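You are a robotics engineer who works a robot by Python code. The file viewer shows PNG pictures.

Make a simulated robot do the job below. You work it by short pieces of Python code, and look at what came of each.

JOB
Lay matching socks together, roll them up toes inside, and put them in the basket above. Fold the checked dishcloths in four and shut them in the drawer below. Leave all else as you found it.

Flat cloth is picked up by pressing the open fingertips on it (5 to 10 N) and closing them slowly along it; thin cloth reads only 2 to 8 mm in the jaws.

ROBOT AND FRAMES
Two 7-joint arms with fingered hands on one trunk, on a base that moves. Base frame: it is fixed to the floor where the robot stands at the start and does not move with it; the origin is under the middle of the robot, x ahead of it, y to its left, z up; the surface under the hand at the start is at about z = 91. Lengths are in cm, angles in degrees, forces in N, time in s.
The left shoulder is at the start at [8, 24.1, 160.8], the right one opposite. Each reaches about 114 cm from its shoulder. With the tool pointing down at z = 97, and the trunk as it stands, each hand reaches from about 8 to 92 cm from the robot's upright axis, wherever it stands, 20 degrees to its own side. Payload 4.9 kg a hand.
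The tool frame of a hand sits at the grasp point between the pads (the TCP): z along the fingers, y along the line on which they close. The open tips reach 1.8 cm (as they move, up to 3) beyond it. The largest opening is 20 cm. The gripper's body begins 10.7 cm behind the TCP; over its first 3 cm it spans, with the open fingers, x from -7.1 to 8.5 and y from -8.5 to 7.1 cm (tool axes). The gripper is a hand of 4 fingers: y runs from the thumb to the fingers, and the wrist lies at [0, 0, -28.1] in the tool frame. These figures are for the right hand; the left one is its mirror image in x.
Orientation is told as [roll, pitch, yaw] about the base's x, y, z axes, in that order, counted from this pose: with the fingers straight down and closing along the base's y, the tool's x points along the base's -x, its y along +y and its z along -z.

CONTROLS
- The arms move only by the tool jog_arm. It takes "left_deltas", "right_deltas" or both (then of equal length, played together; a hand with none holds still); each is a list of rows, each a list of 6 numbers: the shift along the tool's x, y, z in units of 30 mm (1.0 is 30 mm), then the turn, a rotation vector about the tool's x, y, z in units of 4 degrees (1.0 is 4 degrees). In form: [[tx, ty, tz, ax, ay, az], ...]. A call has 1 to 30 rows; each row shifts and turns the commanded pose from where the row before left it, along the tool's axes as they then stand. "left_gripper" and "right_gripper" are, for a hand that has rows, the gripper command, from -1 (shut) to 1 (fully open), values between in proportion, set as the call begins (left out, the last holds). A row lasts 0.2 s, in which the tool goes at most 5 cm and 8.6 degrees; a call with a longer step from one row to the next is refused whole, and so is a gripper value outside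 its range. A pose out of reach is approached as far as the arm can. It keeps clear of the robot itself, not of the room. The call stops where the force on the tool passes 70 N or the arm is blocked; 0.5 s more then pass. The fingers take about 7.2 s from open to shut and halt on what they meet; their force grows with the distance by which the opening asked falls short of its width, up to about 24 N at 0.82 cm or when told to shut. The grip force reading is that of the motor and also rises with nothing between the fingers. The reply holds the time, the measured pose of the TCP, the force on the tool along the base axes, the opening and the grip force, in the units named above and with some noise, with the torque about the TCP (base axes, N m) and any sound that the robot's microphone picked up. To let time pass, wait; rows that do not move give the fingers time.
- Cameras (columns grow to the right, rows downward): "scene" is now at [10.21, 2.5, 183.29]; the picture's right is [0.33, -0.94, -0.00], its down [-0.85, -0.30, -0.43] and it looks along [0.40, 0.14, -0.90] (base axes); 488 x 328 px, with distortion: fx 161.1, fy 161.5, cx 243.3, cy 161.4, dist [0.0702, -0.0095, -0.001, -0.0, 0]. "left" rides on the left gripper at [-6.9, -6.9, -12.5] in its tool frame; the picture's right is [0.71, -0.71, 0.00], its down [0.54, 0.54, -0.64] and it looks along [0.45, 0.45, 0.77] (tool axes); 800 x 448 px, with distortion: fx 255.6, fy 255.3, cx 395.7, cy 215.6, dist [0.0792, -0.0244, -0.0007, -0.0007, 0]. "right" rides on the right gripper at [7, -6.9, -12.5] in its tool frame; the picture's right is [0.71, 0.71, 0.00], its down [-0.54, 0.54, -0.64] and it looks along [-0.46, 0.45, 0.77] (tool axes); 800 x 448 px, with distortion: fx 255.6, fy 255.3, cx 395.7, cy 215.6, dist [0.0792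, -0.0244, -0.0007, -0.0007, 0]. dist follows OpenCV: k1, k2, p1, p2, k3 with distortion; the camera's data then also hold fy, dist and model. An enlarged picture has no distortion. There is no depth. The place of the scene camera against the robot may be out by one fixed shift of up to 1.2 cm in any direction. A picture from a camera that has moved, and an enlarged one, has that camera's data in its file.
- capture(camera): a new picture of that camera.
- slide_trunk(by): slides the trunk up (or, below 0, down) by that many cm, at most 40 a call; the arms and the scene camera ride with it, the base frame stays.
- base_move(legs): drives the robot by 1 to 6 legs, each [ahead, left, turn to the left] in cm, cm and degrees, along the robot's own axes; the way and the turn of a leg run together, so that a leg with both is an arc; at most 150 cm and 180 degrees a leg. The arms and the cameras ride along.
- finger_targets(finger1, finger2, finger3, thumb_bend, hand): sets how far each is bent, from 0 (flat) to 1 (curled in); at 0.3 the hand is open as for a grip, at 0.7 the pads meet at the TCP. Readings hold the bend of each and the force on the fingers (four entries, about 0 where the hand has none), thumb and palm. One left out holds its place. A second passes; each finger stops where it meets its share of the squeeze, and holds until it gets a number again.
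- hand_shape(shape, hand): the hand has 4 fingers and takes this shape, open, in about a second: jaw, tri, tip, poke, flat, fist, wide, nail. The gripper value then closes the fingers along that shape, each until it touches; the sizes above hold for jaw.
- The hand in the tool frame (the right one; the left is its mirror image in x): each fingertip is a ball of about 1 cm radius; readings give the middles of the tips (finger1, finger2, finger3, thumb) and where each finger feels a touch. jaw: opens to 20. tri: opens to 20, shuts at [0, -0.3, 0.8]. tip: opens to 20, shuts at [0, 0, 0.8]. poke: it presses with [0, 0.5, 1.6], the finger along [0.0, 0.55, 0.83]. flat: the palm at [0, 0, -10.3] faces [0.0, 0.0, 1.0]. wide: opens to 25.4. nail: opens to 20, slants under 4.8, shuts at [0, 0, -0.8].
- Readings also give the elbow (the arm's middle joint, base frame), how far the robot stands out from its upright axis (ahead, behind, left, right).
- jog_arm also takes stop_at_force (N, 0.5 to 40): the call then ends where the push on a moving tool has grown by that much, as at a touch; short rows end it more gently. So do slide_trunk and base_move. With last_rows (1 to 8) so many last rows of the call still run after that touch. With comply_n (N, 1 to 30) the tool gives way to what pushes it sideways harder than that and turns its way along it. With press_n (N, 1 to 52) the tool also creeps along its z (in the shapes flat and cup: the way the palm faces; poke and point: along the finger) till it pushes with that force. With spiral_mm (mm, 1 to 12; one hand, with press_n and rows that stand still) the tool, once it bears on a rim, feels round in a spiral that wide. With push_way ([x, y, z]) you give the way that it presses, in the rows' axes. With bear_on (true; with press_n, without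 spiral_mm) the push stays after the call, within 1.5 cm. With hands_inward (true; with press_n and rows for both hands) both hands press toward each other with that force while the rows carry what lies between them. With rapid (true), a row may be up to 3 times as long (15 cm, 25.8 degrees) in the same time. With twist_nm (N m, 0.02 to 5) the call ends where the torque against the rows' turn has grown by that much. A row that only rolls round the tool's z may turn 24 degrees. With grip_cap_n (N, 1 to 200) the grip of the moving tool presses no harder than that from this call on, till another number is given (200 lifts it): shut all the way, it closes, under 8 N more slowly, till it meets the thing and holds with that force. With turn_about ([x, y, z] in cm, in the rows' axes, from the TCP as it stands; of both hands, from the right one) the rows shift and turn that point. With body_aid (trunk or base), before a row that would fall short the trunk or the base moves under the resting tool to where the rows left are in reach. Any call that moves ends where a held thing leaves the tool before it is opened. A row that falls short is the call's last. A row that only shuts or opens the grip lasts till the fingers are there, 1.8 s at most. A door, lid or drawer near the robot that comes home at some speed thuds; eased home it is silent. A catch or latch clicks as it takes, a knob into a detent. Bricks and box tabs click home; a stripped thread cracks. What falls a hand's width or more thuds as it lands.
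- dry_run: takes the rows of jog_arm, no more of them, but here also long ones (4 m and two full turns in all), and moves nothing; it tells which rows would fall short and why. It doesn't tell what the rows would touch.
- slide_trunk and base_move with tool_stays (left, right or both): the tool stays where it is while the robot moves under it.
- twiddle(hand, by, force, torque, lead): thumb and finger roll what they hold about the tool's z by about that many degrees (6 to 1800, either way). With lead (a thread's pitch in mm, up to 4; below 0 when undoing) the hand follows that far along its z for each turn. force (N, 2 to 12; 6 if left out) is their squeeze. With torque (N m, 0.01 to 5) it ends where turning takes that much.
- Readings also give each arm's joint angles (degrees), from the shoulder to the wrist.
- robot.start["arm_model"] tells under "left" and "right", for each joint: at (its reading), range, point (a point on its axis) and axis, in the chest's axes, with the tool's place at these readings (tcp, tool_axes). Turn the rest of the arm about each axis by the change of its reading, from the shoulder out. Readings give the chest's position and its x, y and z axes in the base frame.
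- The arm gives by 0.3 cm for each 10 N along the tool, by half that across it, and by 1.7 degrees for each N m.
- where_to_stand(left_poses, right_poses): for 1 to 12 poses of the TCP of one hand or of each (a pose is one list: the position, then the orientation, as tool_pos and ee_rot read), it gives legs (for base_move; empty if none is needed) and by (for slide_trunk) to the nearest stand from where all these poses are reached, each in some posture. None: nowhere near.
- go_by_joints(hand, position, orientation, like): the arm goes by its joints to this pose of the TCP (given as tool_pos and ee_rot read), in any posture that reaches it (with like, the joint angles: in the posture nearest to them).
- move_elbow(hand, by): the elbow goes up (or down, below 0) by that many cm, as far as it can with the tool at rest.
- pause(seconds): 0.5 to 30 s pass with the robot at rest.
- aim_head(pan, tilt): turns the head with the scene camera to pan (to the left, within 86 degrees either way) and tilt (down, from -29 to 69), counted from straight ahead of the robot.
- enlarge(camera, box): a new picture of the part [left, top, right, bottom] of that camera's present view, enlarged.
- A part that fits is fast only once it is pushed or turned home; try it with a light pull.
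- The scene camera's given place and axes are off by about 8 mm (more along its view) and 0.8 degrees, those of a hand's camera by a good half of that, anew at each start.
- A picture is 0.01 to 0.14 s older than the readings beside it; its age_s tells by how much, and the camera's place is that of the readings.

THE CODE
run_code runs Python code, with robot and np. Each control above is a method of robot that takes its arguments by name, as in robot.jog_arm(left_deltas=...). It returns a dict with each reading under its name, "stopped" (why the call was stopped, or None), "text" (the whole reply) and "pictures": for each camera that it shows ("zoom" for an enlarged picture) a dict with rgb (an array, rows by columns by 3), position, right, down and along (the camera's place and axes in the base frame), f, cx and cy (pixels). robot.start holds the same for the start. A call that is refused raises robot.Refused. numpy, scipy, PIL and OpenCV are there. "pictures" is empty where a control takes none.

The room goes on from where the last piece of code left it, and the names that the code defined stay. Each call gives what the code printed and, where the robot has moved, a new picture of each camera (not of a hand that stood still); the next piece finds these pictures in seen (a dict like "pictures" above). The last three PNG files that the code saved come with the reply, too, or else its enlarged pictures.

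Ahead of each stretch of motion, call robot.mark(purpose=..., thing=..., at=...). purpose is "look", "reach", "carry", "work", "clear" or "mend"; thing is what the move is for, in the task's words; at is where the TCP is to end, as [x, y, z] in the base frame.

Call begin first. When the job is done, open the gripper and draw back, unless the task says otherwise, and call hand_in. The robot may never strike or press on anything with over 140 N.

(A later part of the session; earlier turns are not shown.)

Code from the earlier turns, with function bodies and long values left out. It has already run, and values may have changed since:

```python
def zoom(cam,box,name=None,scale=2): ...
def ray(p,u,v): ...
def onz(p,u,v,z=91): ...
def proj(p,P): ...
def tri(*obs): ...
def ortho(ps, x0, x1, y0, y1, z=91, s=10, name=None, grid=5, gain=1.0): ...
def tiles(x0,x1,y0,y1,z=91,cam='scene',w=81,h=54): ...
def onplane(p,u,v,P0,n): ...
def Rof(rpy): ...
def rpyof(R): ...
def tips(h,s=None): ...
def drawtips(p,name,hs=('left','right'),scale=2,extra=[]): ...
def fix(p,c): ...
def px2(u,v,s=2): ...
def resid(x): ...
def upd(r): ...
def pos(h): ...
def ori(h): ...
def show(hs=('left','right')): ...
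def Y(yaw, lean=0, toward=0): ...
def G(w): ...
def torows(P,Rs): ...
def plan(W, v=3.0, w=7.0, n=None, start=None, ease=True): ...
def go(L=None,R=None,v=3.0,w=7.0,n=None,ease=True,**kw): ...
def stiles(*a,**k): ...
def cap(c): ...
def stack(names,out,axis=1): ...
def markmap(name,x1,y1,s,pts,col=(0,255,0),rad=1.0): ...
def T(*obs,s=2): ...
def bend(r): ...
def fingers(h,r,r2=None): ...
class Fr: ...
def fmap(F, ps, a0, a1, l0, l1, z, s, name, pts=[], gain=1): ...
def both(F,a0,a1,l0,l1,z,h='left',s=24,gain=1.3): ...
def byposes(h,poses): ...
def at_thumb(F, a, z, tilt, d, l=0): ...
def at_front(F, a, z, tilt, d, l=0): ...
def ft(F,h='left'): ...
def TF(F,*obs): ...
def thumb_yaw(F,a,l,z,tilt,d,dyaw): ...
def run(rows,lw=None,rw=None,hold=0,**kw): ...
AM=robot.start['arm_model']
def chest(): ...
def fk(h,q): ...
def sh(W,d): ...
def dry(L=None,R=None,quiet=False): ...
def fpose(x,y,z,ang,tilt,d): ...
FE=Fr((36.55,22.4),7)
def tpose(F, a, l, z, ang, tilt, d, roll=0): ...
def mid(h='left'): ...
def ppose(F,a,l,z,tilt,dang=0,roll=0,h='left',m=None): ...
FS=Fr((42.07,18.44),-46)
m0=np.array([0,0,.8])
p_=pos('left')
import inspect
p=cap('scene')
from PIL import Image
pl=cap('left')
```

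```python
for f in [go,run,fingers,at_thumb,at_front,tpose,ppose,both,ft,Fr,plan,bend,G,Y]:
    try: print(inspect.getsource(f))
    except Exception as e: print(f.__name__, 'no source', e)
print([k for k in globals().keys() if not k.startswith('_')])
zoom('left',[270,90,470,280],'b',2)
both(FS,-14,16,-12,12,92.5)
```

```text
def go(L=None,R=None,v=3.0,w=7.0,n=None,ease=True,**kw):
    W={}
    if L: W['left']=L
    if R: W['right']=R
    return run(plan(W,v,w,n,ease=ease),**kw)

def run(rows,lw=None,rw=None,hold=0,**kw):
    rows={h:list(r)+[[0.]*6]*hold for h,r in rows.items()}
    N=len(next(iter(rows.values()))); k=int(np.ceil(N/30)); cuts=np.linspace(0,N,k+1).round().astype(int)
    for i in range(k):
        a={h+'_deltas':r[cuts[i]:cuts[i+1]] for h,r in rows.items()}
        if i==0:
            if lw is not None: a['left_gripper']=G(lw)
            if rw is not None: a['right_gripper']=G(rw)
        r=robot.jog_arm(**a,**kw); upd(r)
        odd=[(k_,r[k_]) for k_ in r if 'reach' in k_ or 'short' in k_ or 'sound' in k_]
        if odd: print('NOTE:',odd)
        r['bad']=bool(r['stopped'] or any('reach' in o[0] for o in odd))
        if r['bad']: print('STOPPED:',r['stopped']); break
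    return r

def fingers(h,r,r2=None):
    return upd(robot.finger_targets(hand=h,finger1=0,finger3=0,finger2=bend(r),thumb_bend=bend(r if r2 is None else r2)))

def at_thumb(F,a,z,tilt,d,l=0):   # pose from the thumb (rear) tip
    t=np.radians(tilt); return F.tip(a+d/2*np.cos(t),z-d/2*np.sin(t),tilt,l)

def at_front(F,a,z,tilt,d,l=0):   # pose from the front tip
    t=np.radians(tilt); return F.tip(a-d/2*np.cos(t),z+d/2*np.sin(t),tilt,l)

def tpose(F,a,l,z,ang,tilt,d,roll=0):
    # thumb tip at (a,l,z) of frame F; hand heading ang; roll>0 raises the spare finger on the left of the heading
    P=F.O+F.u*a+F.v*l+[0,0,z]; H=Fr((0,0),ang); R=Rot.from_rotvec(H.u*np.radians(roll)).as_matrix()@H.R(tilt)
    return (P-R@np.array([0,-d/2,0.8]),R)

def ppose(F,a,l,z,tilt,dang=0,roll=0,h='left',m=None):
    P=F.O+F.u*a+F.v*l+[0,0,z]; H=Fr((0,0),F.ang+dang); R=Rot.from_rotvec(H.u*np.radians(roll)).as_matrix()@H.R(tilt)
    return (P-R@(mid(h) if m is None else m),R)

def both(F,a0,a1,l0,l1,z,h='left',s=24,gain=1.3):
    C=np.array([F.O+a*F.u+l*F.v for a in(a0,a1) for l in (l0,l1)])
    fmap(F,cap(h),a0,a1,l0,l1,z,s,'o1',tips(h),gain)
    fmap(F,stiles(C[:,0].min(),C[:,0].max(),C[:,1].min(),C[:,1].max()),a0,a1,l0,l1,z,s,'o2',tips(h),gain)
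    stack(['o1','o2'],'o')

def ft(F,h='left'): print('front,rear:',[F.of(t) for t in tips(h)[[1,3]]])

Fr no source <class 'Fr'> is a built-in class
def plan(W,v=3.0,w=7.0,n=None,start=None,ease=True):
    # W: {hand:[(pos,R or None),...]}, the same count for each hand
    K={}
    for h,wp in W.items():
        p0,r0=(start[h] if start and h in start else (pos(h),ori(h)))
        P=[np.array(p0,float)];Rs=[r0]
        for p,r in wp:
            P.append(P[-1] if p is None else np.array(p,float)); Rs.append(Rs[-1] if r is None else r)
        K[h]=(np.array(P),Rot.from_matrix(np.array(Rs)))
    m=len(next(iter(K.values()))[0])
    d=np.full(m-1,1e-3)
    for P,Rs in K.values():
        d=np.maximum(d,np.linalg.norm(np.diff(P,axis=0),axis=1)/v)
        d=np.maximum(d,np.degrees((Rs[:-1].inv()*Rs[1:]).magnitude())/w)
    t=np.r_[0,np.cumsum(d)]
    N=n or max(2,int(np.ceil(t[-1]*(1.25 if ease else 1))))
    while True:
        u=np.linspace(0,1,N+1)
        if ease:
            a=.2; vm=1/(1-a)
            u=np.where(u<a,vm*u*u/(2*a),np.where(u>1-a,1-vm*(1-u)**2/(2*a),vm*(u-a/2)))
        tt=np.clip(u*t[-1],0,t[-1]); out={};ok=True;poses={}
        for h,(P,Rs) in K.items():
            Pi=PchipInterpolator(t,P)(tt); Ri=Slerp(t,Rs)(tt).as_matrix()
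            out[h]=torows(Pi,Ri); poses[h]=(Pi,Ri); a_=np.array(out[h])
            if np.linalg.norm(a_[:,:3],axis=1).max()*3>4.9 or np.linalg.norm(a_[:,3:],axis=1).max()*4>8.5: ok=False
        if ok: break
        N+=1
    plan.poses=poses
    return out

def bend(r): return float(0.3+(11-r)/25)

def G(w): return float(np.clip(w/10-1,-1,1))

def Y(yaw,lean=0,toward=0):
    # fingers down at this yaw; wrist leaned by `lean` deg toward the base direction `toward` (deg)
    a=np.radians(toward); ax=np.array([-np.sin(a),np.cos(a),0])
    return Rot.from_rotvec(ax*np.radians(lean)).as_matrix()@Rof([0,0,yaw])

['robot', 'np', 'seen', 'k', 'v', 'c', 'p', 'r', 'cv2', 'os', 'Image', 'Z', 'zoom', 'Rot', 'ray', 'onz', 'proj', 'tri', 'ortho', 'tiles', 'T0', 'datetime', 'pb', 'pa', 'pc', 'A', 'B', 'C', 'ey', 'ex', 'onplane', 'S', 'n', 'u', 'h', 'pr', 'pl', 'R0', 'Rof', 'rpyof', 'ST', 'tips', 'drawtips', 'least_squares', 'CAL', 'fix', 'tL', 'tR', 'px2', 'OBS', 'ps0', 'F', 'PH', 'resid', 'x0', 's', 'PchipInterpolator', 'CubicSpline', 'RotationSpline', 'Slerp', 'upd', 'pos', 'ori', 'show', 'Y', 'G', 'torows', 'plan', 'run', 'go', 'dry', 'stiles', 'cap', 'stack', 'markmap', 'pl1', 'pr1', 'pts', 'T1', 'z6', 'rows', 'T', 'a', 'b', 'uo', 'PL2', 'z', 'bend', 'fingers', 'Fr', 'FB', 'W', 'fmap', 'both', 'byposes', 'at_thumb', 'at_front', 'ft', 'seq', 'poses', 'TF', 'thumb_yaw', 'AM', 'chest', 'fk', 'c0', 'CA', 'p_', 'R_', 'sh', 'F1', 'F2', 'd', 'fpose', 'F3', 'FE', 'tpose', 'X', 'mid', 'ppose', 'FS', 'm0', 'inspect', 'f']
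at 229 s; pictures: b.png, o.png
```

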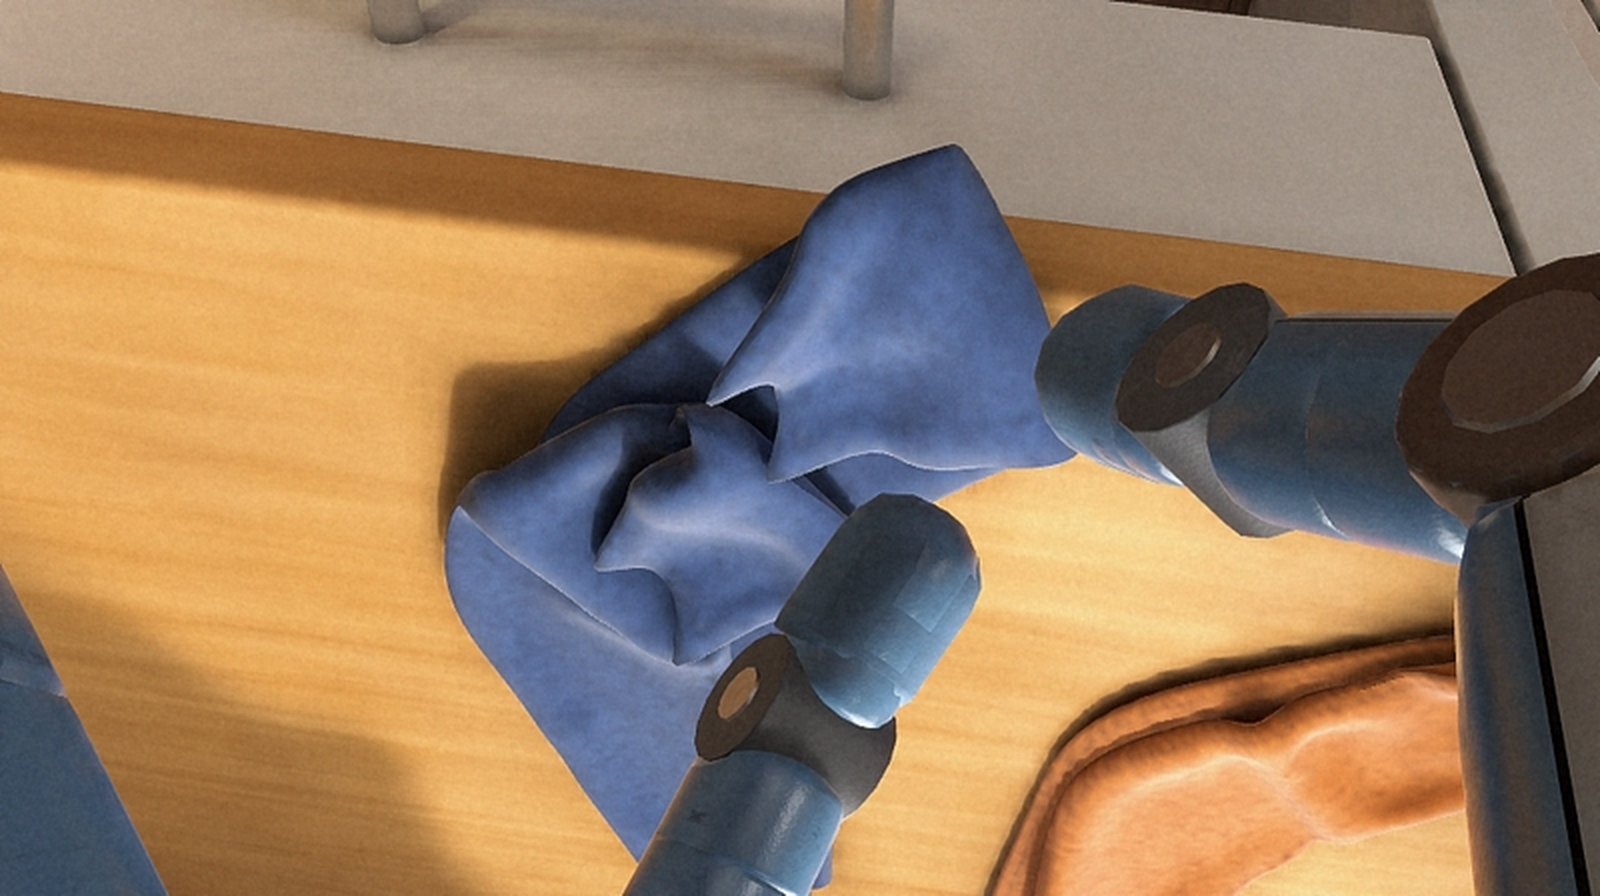

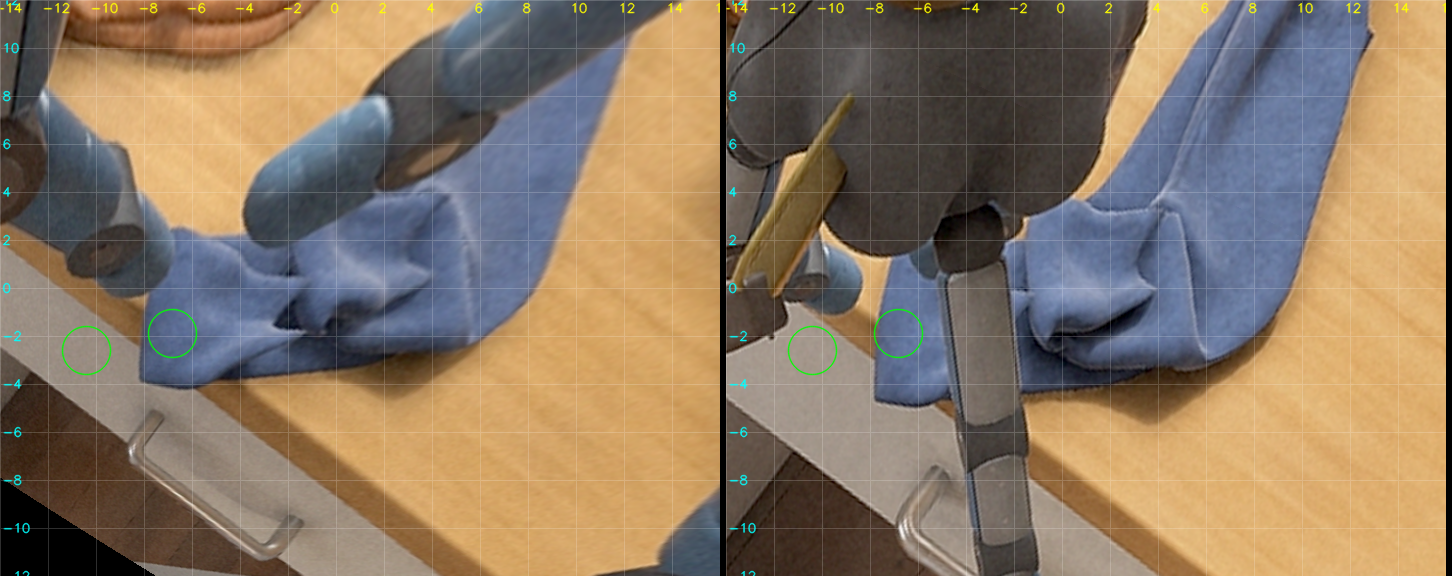

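```python
print('corner'); TF(FS,('b',955,146),('a',470,490))
print('upper horn1'); TF(FS,('b',597,568),('a',745,240))
print('upper horn2'); TF(FS,('b',678,662),('a',712,160))
print('pleat outer'); TF(FS,('b',458,508),('a',842,287))
print('upper fold outer'); TF(FS,('b',690,410),('a',640,345))
print('lower horn'); TF(FS,('b',775,480),('a',600,305))
for j in AM['left']['joints'] if 'joints' in AM['left'] else AM['left']: print(j)
```

```text
corner
upper horn1
upper horn2
pleat outer
upper fold outer
lower horn
at
range
point
axis
slides
tcp
tool_axes
at 229 s; pictures: none, as the robot has not moved
```

```python
print('corner',TF(FS,('b',955,146),('a',470,490)))
print('upper horn1',TF(FS,('b',597,568),('a',745,240)))
print('upper horn2',TF(FS,('b',678,662),('a',712,160)))
print('pleat outer',TF(FS,('b',458,508),('a',842,287)))
print('upper fold outer',TF(FS,('b',690,410),('a',640,345)))
print('lower horn',TF(FS,('b',775,480),('a',600,305)))
print(AM['left']['range'],AM['left']['axis'],AM['left']['at'],AM['left']['tool_axes'])
print(FS.ang, FS.O, FS.u)
```

```text
corner (array([-7.16, -2.87, 89.4 ]), [0.23, 0.23])
upper horn1 (array([ 3.95,  0.22, 92.56]), [0.27, 0.27])
upper horn2 (array([ 4.15,  3.24, 92.9 ]), [0.28, 0.28])
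pleat outer (array([ 6.34, -2.2 , 91.69]), [0.31, 0.31])
upper fold outer (array([-0.71, -1.89, 92.27]), [0.14, 0.14])
lower horn (array([-1.36, -0.05, 92.64]), [0.28, 0.28])
[[-107.0, 107.0], [-66.0, 124.0], [-147.0, 147.0], [2.0, 147.0], [-164.0, 164.0], [-115.0, 115.0], [-172.0, 172.0]] [[-0.0028, -0.0008, 1.0], [-0.9554, -0.2953, -0.0029], [0.1632, -0.5362, 0.8281], [-0.1807, -0.8414, -0.5092], [-0.9447, 0.2926, -0.1483], [-0.2957, -0.9553, -0.0009], [-0.0044, 0.0004, 1.0]] [-72.83, -34.09, 65.0, 115.71, 30.94, -98.28, 107.39] [[-1.0, -0.0034, -0.0044], [-0.0034, 1.0, -0.0004], [0.0044, -0.0004, -1.0]]
-46 [42.07 18.44  0.  ] [ 0.69 -0.72  0.  ]
at 229 s; pictures: none, as the robot has not moved
```

```python
d=8.6
W=[tpose(FS,-10.6,-5.2,93.0,-28,-32,7,8),tpose(FS,-8.8,-4.7,88.1,-26,-42,d,10),tpose(FS,-6.62,-2.8,87.9,-26,-42,d,10)]
if dry(L=W):
    robot.mark(purpose='reach',thing='blue socks',at=list(map(float,W[-1][0])))
    r=go(L=W,v=1.6,w=4,lw=d-1.9,hold=1)
    show(['left']); ft(FS); print([FE.of(t) for t in tips('left')])
    zoom('left',[290,90,510,290],'b',2); zoom('scene',[212,125,257,162],'a',2)
```

```text
every row is in reach
t 231.8 stopped None
  left p [37.55, 19.49, 91.29] rpy [41.8, 9.9, -115.7] F [-1.1, -2.1, -0.4] w 6.73 g 0.0 ff [0.0, 0.0, 0.1, 0.1, 0.1, 0.0]
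     j [77.4, 61.3, -141.6, 126.3, -8.9, -56.0, 61.0] elb [4.0, 60.3, 126.5] tips [[-14.53, 0.02, -1.36], [-0.01, 4.27, 0.89], [14.48, -0.03, -1.17], [0.07, -4.24, 0.78]]
front,rear: [array([-0.22, -1.57, 93.44]), array([-6.6 , -2.82, 87.95])]
[array([ -7.94, -14.72,  89.8 ]), array([ 3.61, -5.37, 93.44]), array([ 7.59,  9.3 , 94.62]), array([-1.23, -1.03, 87.95])]
at 232 s; pictures: scene, left, b.png, a.png
```

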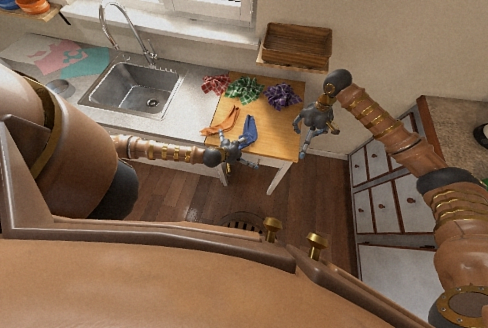

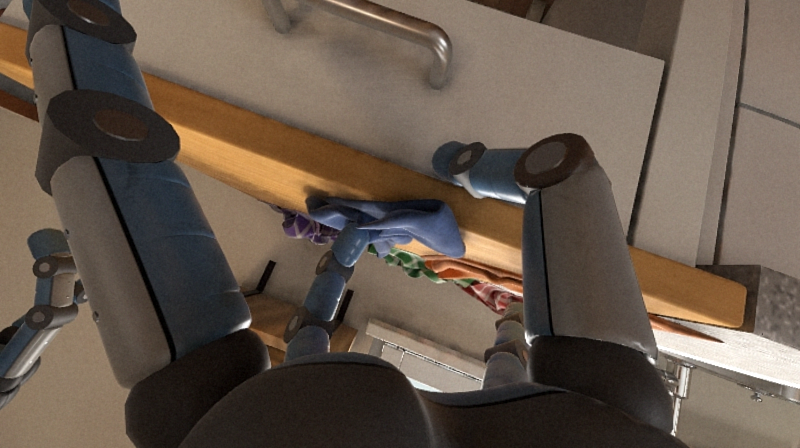

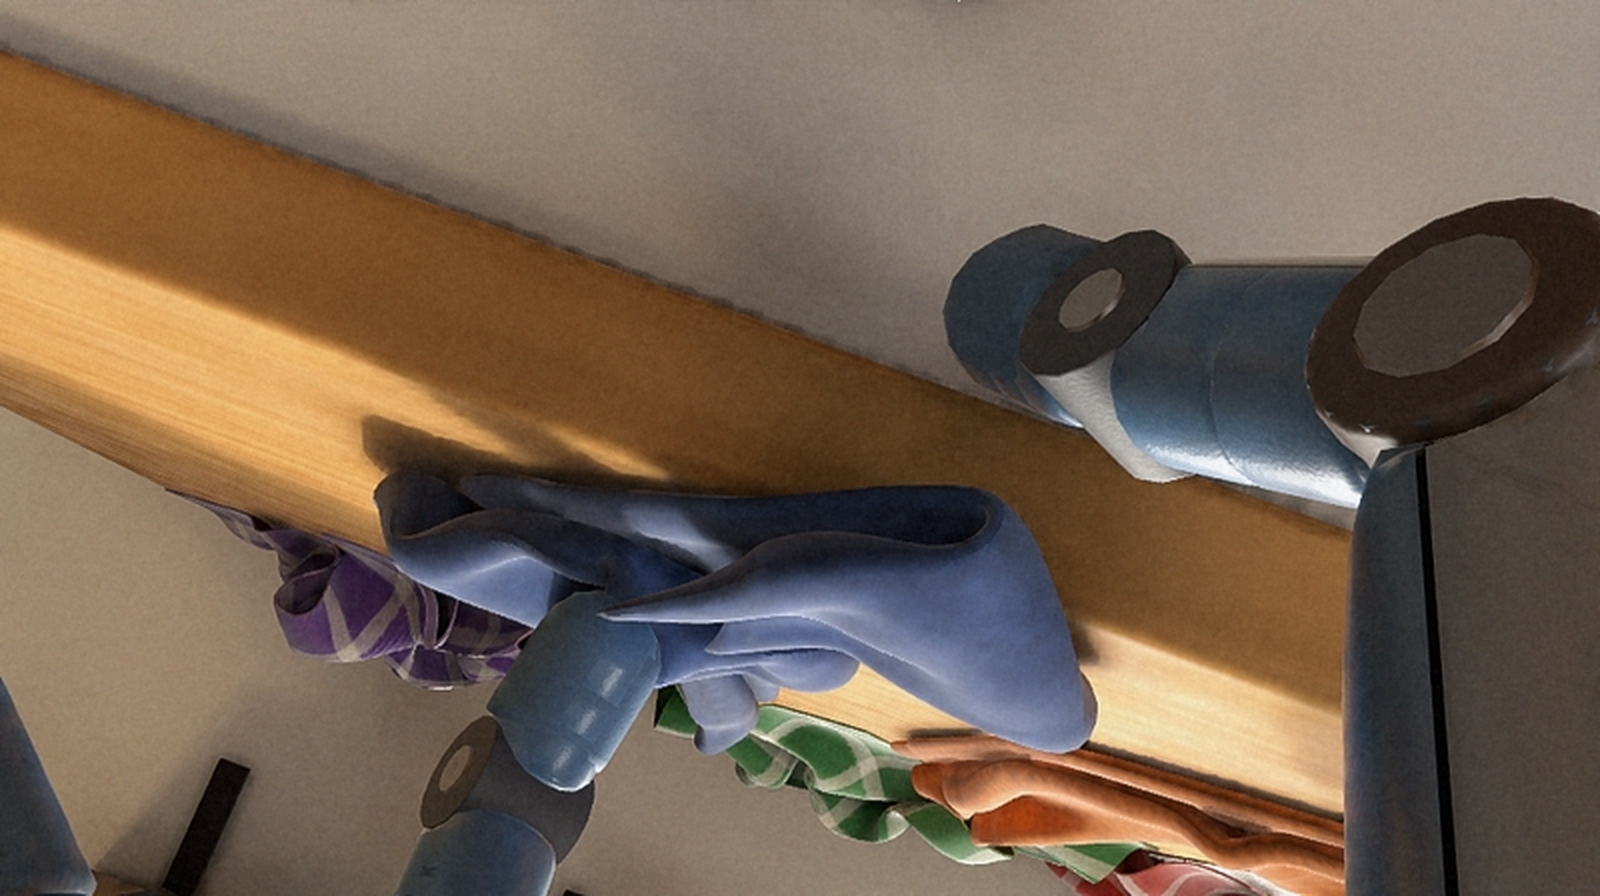

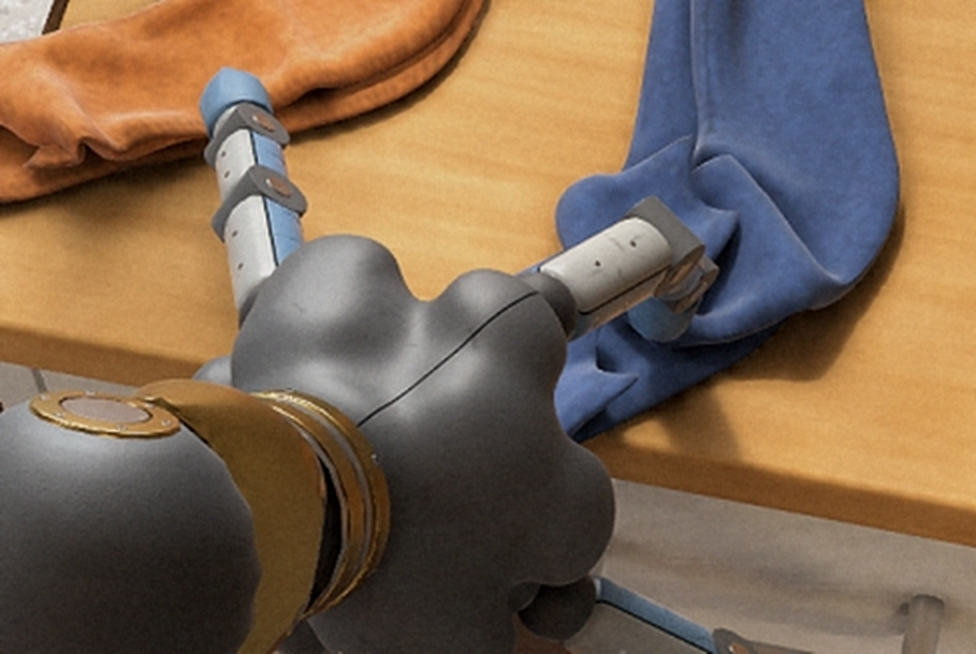

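```python
seq=[(-1.25,-1.0,88.7,-42,8.2),(-1.25,-1.0,89.5,-42,7.65),(-1.25,-1.0,90.3,-41,7.1),(-1.25,-1.0,91.0,-40,6.55),(-1.2,-.95,91.6,-38,6.0),(-1.05,-.9,92.1,-35,5.45),(-.75,-.85,92.45,-31,4.9),(-.4,-.8,92.6,-26,4.35),(-.15,-.8,92.6,-20,3.8),(0,-.8,92.6,-14,3.3),(0.05,-.8,92.6,-8,3.2),(0.05,-.8,92.6,-7,3.2)]
poses=[tpose(FE,a,l,z,-26,t,d,10-i*0.25) for i,(a,l,z,t,d) in enumerate(seq)]
robot.mark(purpose='reach',thing='blue socks',at=list(map(float,poses[-1][0])))
r=run(byposes('left',poses),lw=1.3)
show(['left']); ft(FS)
zoom('left',[290,90,510,290],'b',2); zoom('scene',[212,125,257,162],'a',2)
```

```text
t 234.7 stopped None
  left p [37.99, 20.81, 93.61] rpy [7.3, 7.2, -116.2] F [-0.3, -1.3, 0.6] w 1.54 g 8.0 ff [0.0, 0.0, 0.1, 0.0, 0.0, 0.1]
     j [55.3, 71.6, -122.1, 121.4, 45.7, -75.6, 52.2] elb [20.0, 56.4, 134.6] tips [[-12.91, -0.02, -0.1], [0.04, 0.5, 0.38], [12.75, -0.01, -0.04], [0.07, -1.71, 0.46]]
front,rear: [array([-4.05, -1.03, 93.3 ]), array([-6.13, -1.7 , 92.95])]
at 235 s; pictures: scene, left, b.png, a.png
```

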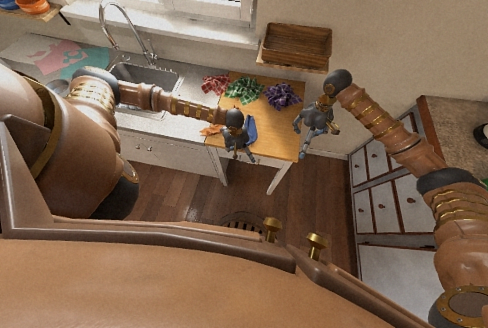

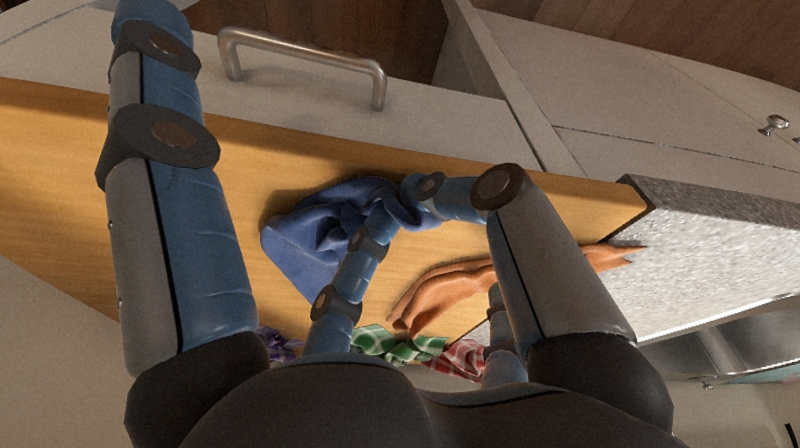

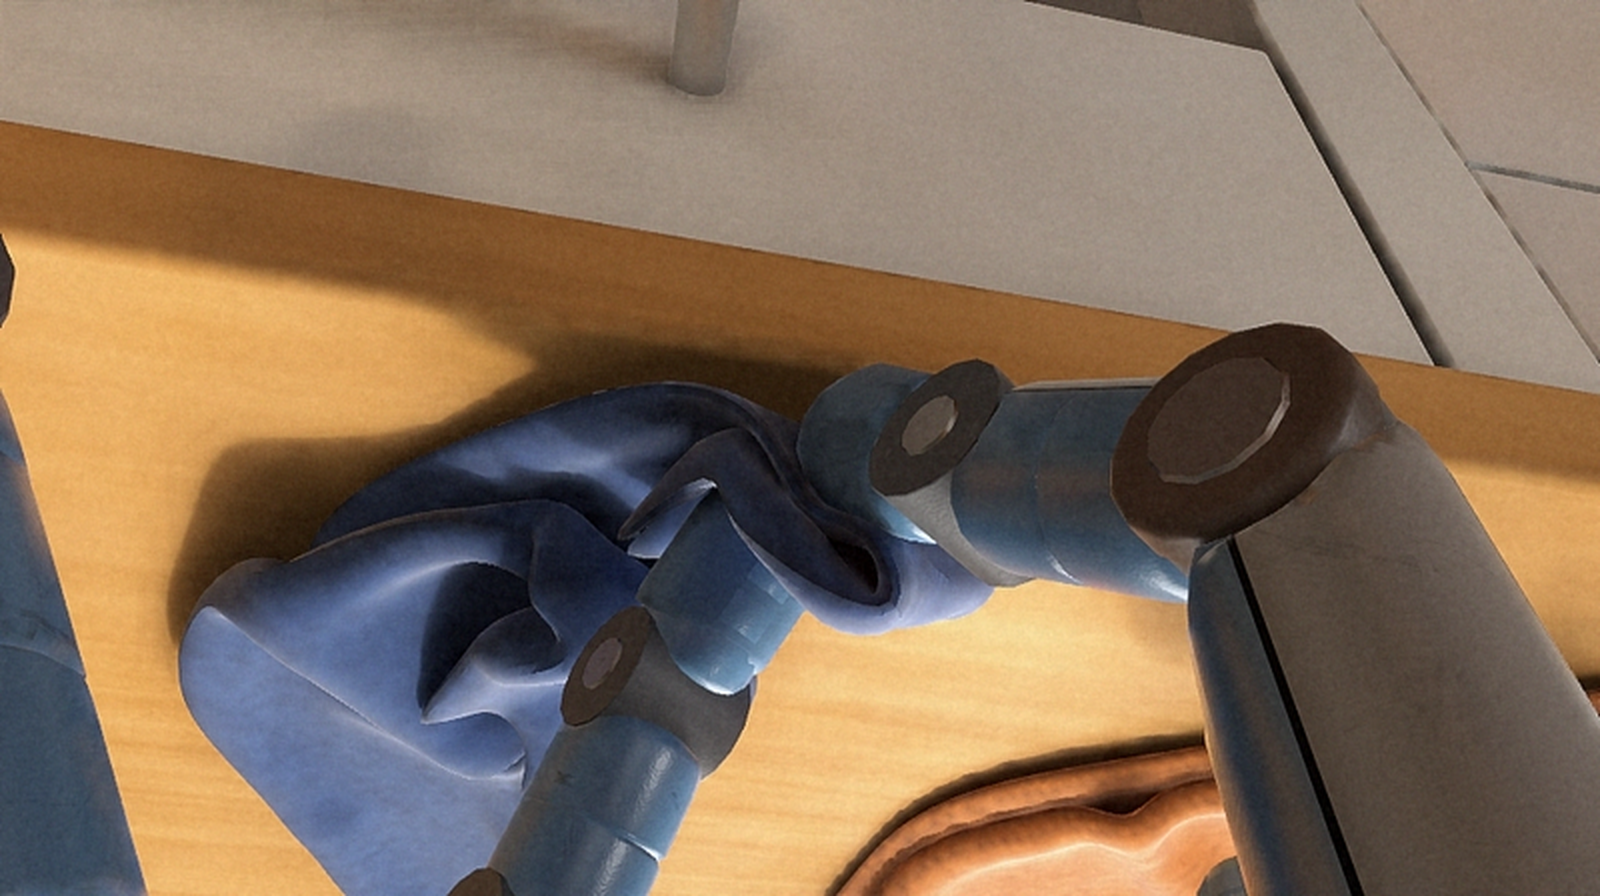

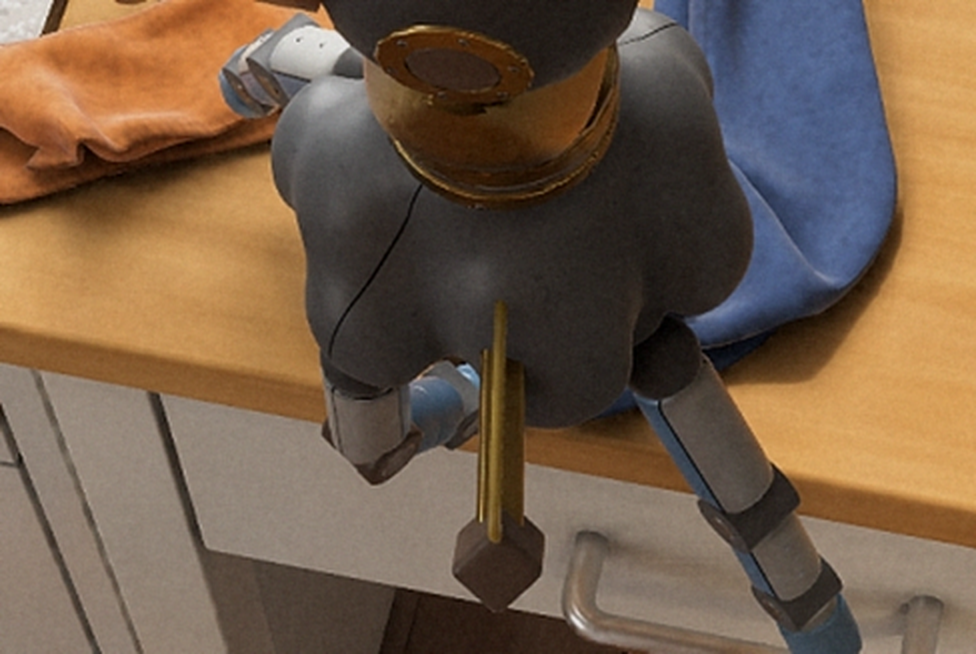

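```python
r=upd(robot.finger_targets(hand='left',finger1=0,finger3=0,finger2=0.75,thumb_bend=0.71))
show(['left']); m=mid('left'); print(m)
W=[ppose(FS,-4.3,-1.1,95.0,8,19,5,m=m),ppose(FS,-2.3,-0.6,96.1,25,17,3,m=m),ppose(FS,0.0,-0.1,96.0,40,14,2,m=m),ppose(FS,1.9,0.3,95.0,48,12,0,m=m)]
if dry(L=W):
    robot.mark(purpose='work',thing='blue socks',at=list(map(float,W[-1][0])))
    r=go(L=W,v=1.0,w=5)
    show(['left']); ft(FS)
    zoom('left',[290,90,510,290],'b',2); zoom('scene',[212,125,257,162],'a',2)
```

```text
t 236.0 stopped None
  left p [38.03, 20.81, 93.59] rpy [7.3, 7.2, -116.2] F [-0.3, -1.0, 0.6] w 11.76 g 0.1 ff [0.1, 0.0, 0.0, 0.0, 0.0, 0.0]
     j [55.3, 71.6, -122.1, 121.4, 45.7, -75.6, 52.2] elb [20.0, 56.4, 134.6] tips [[-13.16, 0.01, -0.1], [0.04, 0.5, 0.38], [13.38, 0.0, -0.59], [0.01, -1.46, 1.04]]
[ 0.03 -0.48  0.71]
every row is in reach
t 240.2 stopped None
  left p [44.16, 16.84, 95.05] rpy [-48.0, 0.2, -124.0] F [-0.1, 0.7, 1.5] w 12.77 g 0.1 ff [0.0, 0.1, 0.0, 0.1, 0.0, 0.0]
     j [13.5, 71.1, -113.5, 58.5, 97.1, -106.9, 15.1] elb [34.8, 30.1, 134.8] tips [[-14.11, -0.03, -0.96], [-0.01, 0.64, 0.49], [13.97, 0.02, -1.02], [0.02, -1.46, 0.97]]
front,rear: [array([ 2.67,  0.4 , 94.25]), array([ 0.94,  0.06, 95.49])]
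at 240 s; pictures: scene, left, b.png, a.png
```

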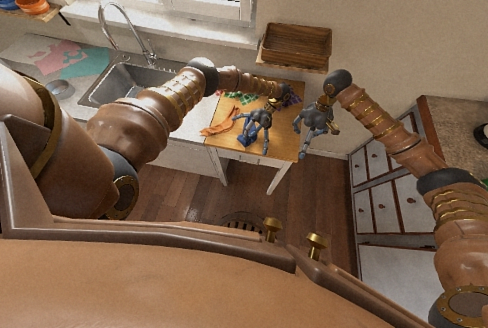

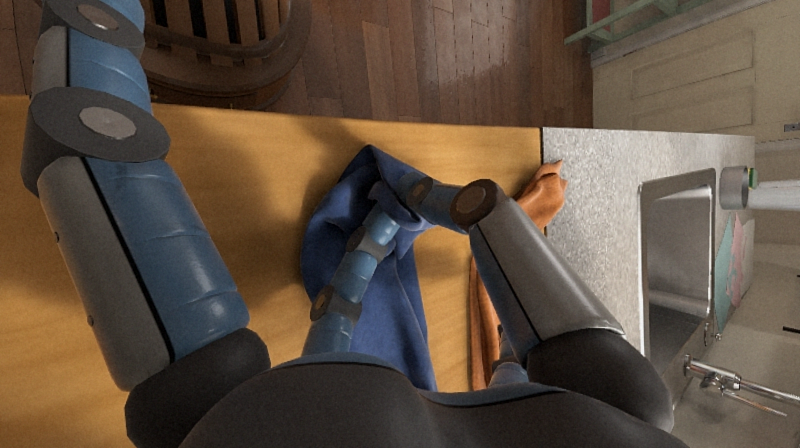

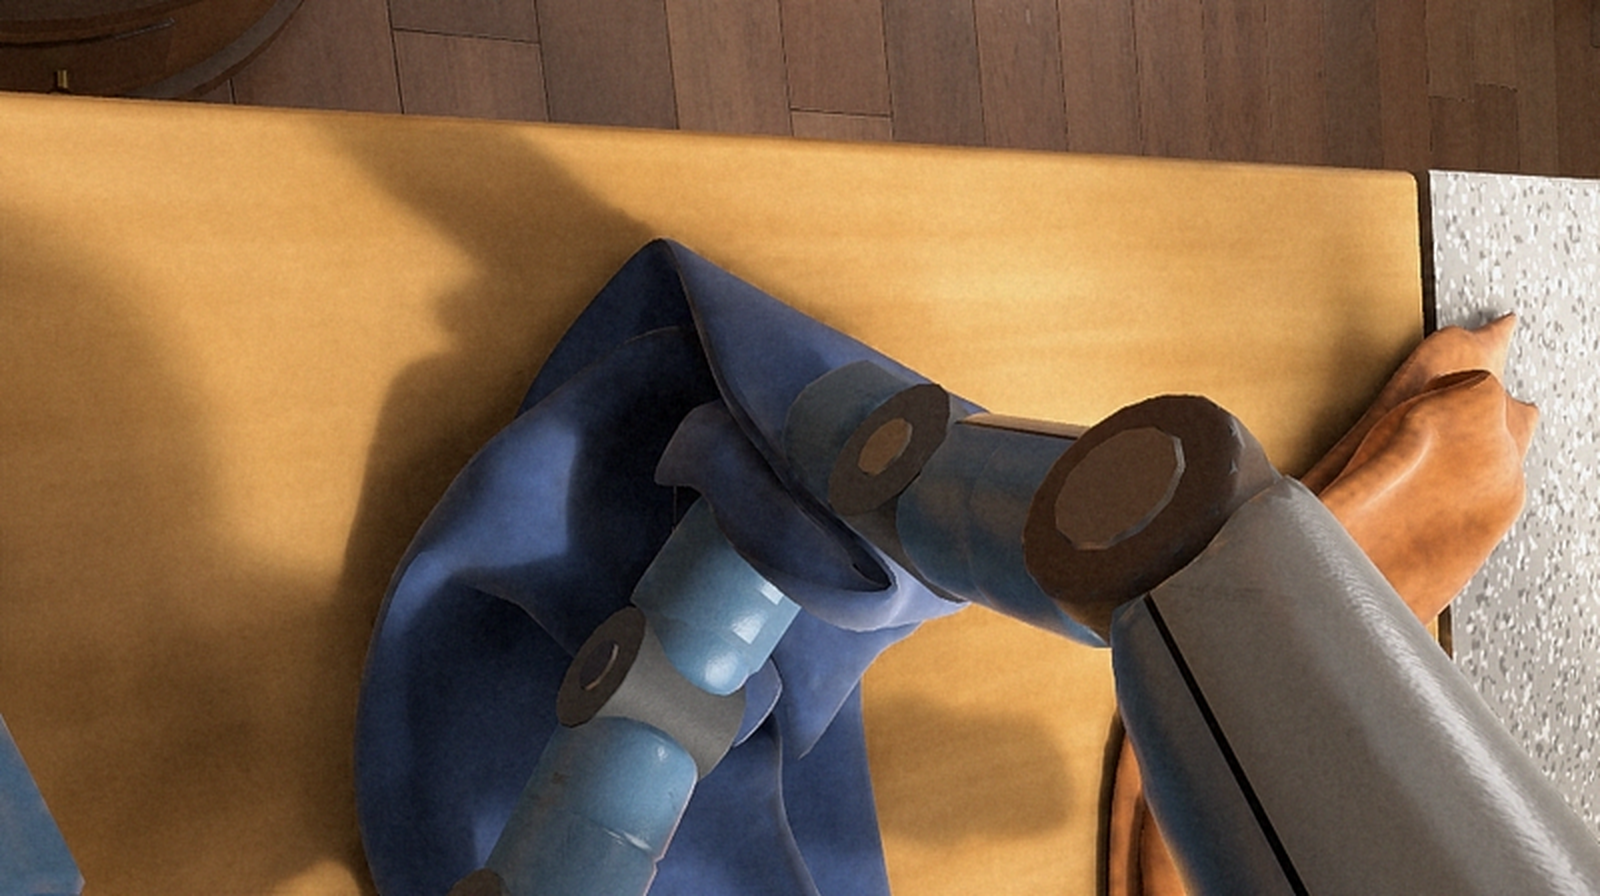

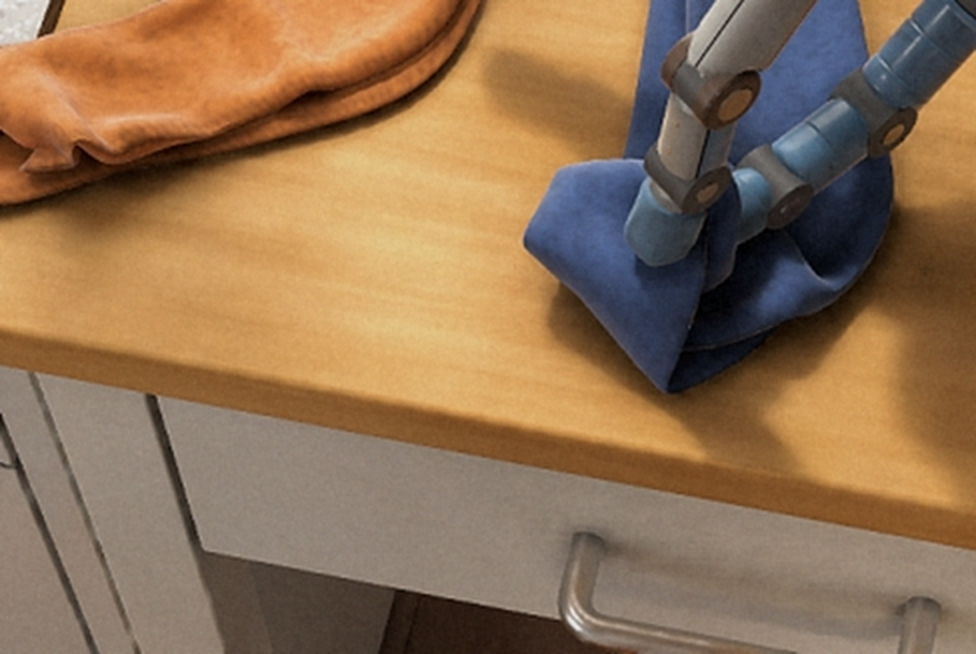

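```python
print('new fold outer',TF(FS,('b',662,241),('a',668,390)))
both(FS,-10,20,-10,14,92.5)
```

```text
new fold outer (array([-0.37, -3.17, 91.41]), [0.32, 0.32])
at 240 s; pictures: o.png
```

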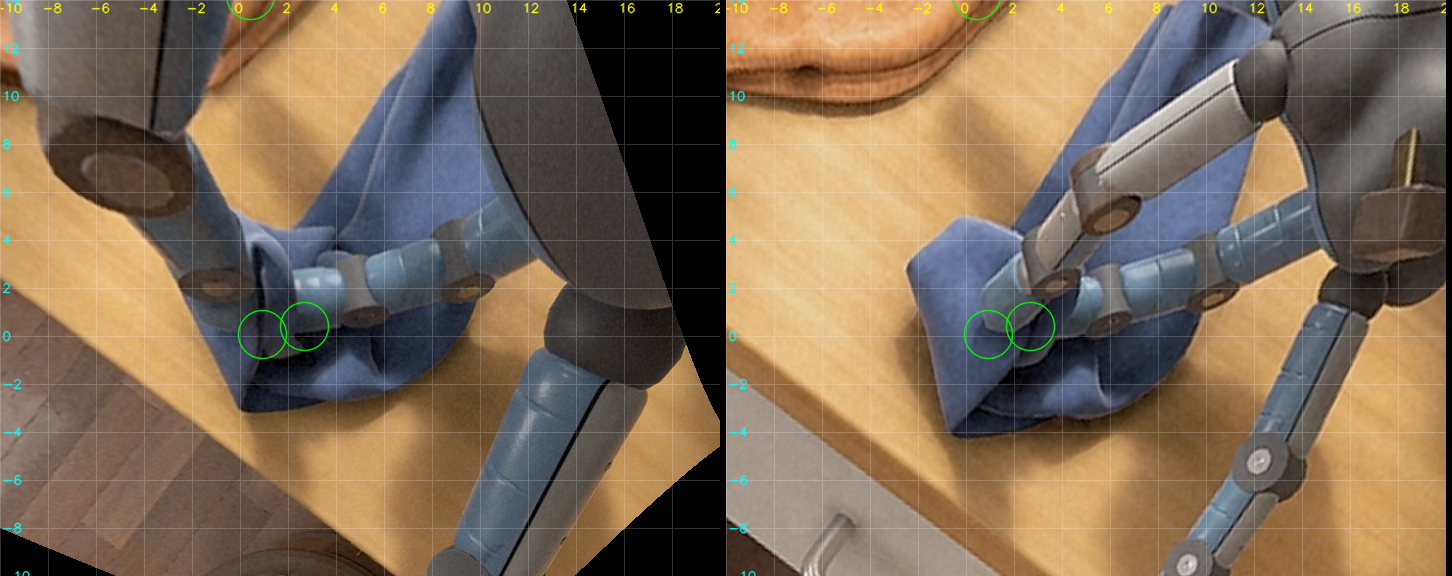

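```python
m=mid('left')
W=[ppose(FS,3.2,-0.5,94.5,48,-6,0,m=m)]
robot.mark(purpose='work',thing='blue socks',at=list(map(float,W[-1][0])))
r=go(L=W,v=0.6,w=4)
show(['left']); ft(FS)
zoom('left',[290,90,510,290],'b',2); zoom('scene',[212,125,257,162],'a',2)
```

```text
t 241.9 stopped None
  left p [44.44, 15.15, 94.69] rpy [-48.1, 0.1, -142.1] F [-0.8, 0.1, -0.1] w 12.77 g 0.0 ff [0.0, 0.0, 0.1, 0.0, 0.1, 0.0]
     j [8.9, 72.6, -117.0, 63.1, 91.0, -106.1, 7.0] elb [35.5, 26.9, 135.7] tips [[-14.11, -0.03, -0.96], [-0.01, 0.64, 0.49], [13.97, 0.02, -1.02], [0.02, -1.46, 0.97]]
front,rear: [array([ 4.07, -0.6 , 93.89]), array([ 2.33, -0.38, 95.13])]
at 242 s; pictures: scene, left, b.png, a.png
```

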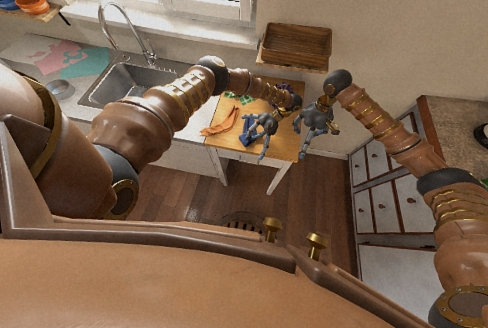

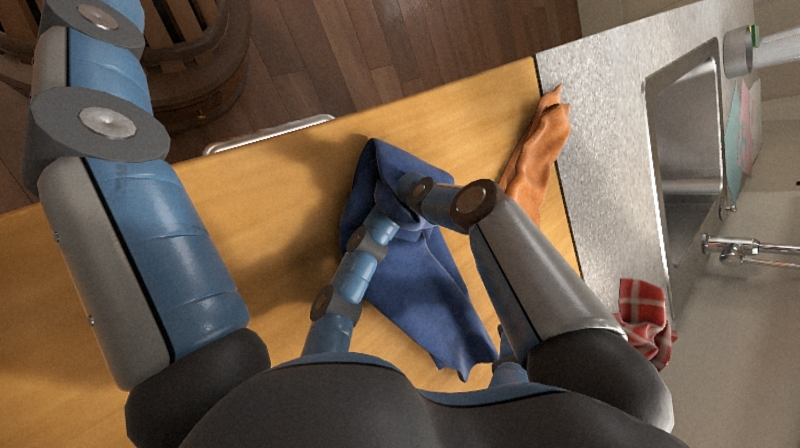

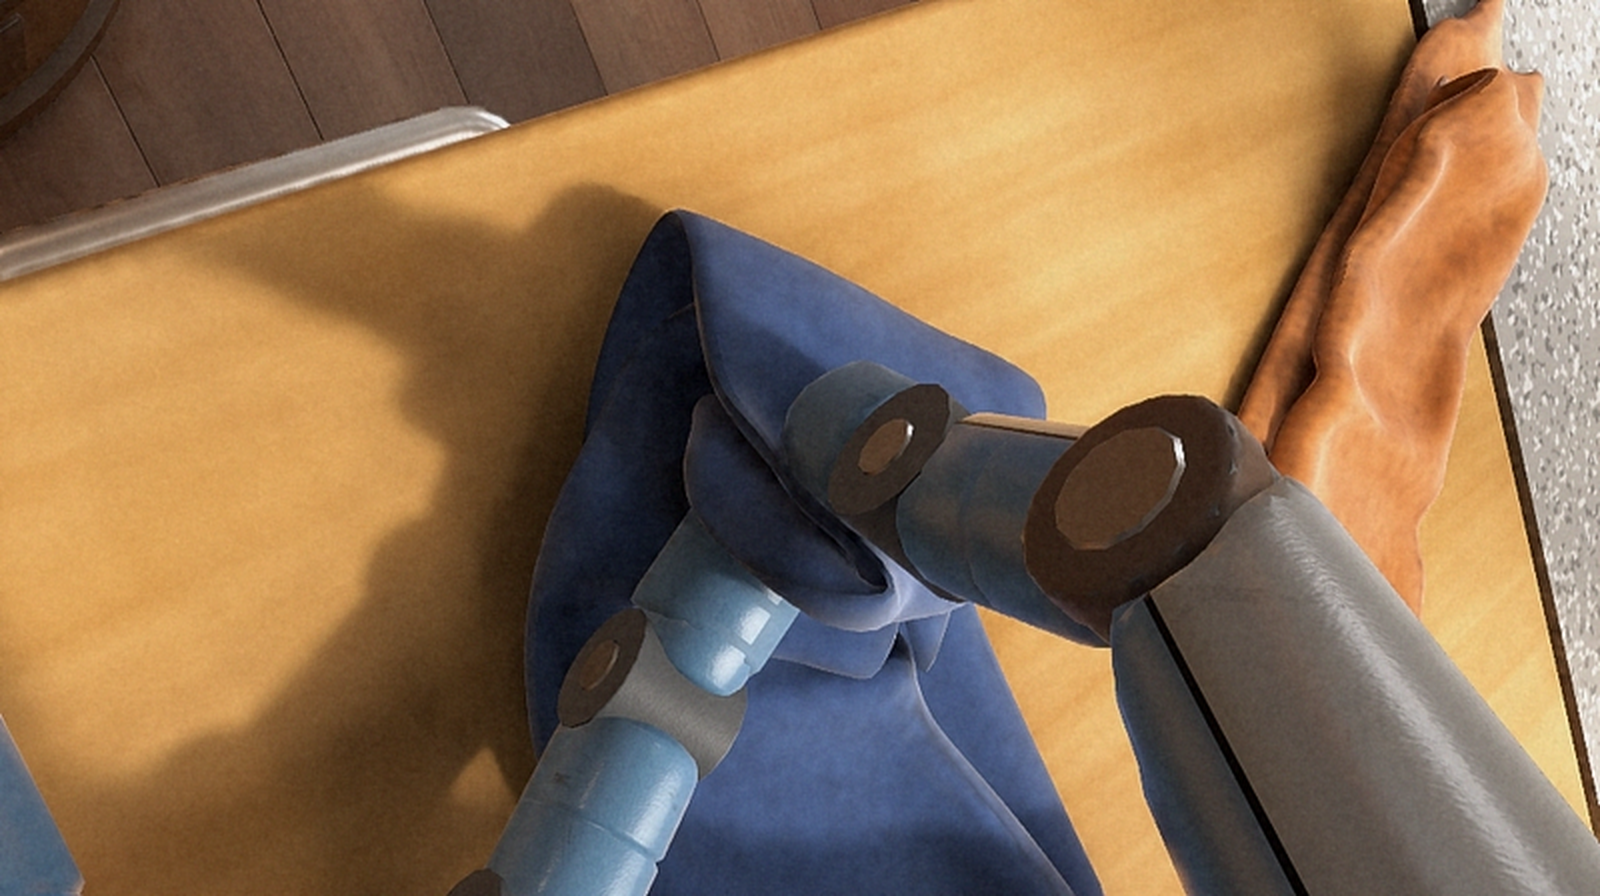

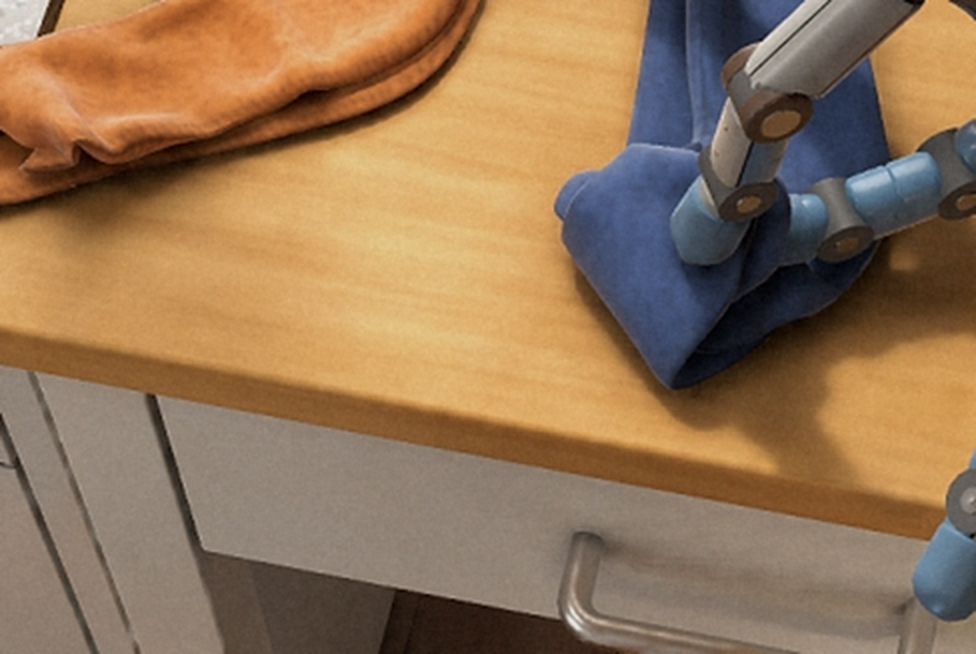

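```python
seq=[(2.35,95.25,41,2.6),(2.4,95.3,33,3.1),(2.4,95.15,25,3.65),(2.4,94.85,17,4.2),(2.4,94.45,10,4.75),(2.4,94.15,5,5.3),(2.4,94.0,2,5.85),(2.4,94.0,1,6.0)]
poses=[tpose(FS,a,-0.35,z,-52,t,d,0) for a,z,t,d in seq]
robot.mark(purpose='clear',thing='blue socks',at=list(map(float,poses[-1][0])))
r=run(byposes('left',poses),lw=4.1)
show(['left']); ft(FS)
zoom('left',[290,90,510,290],'b',2); zoom('scene',[212,125,257,162],'a',2)
```

```text
t 244.4 stopped None
  left p [45.37, 14.18, 94.75] rpy [-1.0, -0.4, -142.0] F [-0.6, -0.2, 0.9] w 4.08 g 0.0 ff [0.0, 0.1, 0.0, 0.1, 0.1, 0.0]
     j [40.2, 75.5, -114.1, 103.7, 69.5, -71.8, 18.0] elb [28.5, 48.9, 137.9] tips [[-14.61, 0.01, -1.36], [0.02, 3.02, 0.84], [14.59, 0.05, -1.35], [-0.01, -2.99, 0.8]]
front,rear: [array([ 8.35, -0.89, 93.86]), array([ 2.37, -0.29, 94.  ])]
at 244 s; pictures: scene, left, b.png, a.png
```

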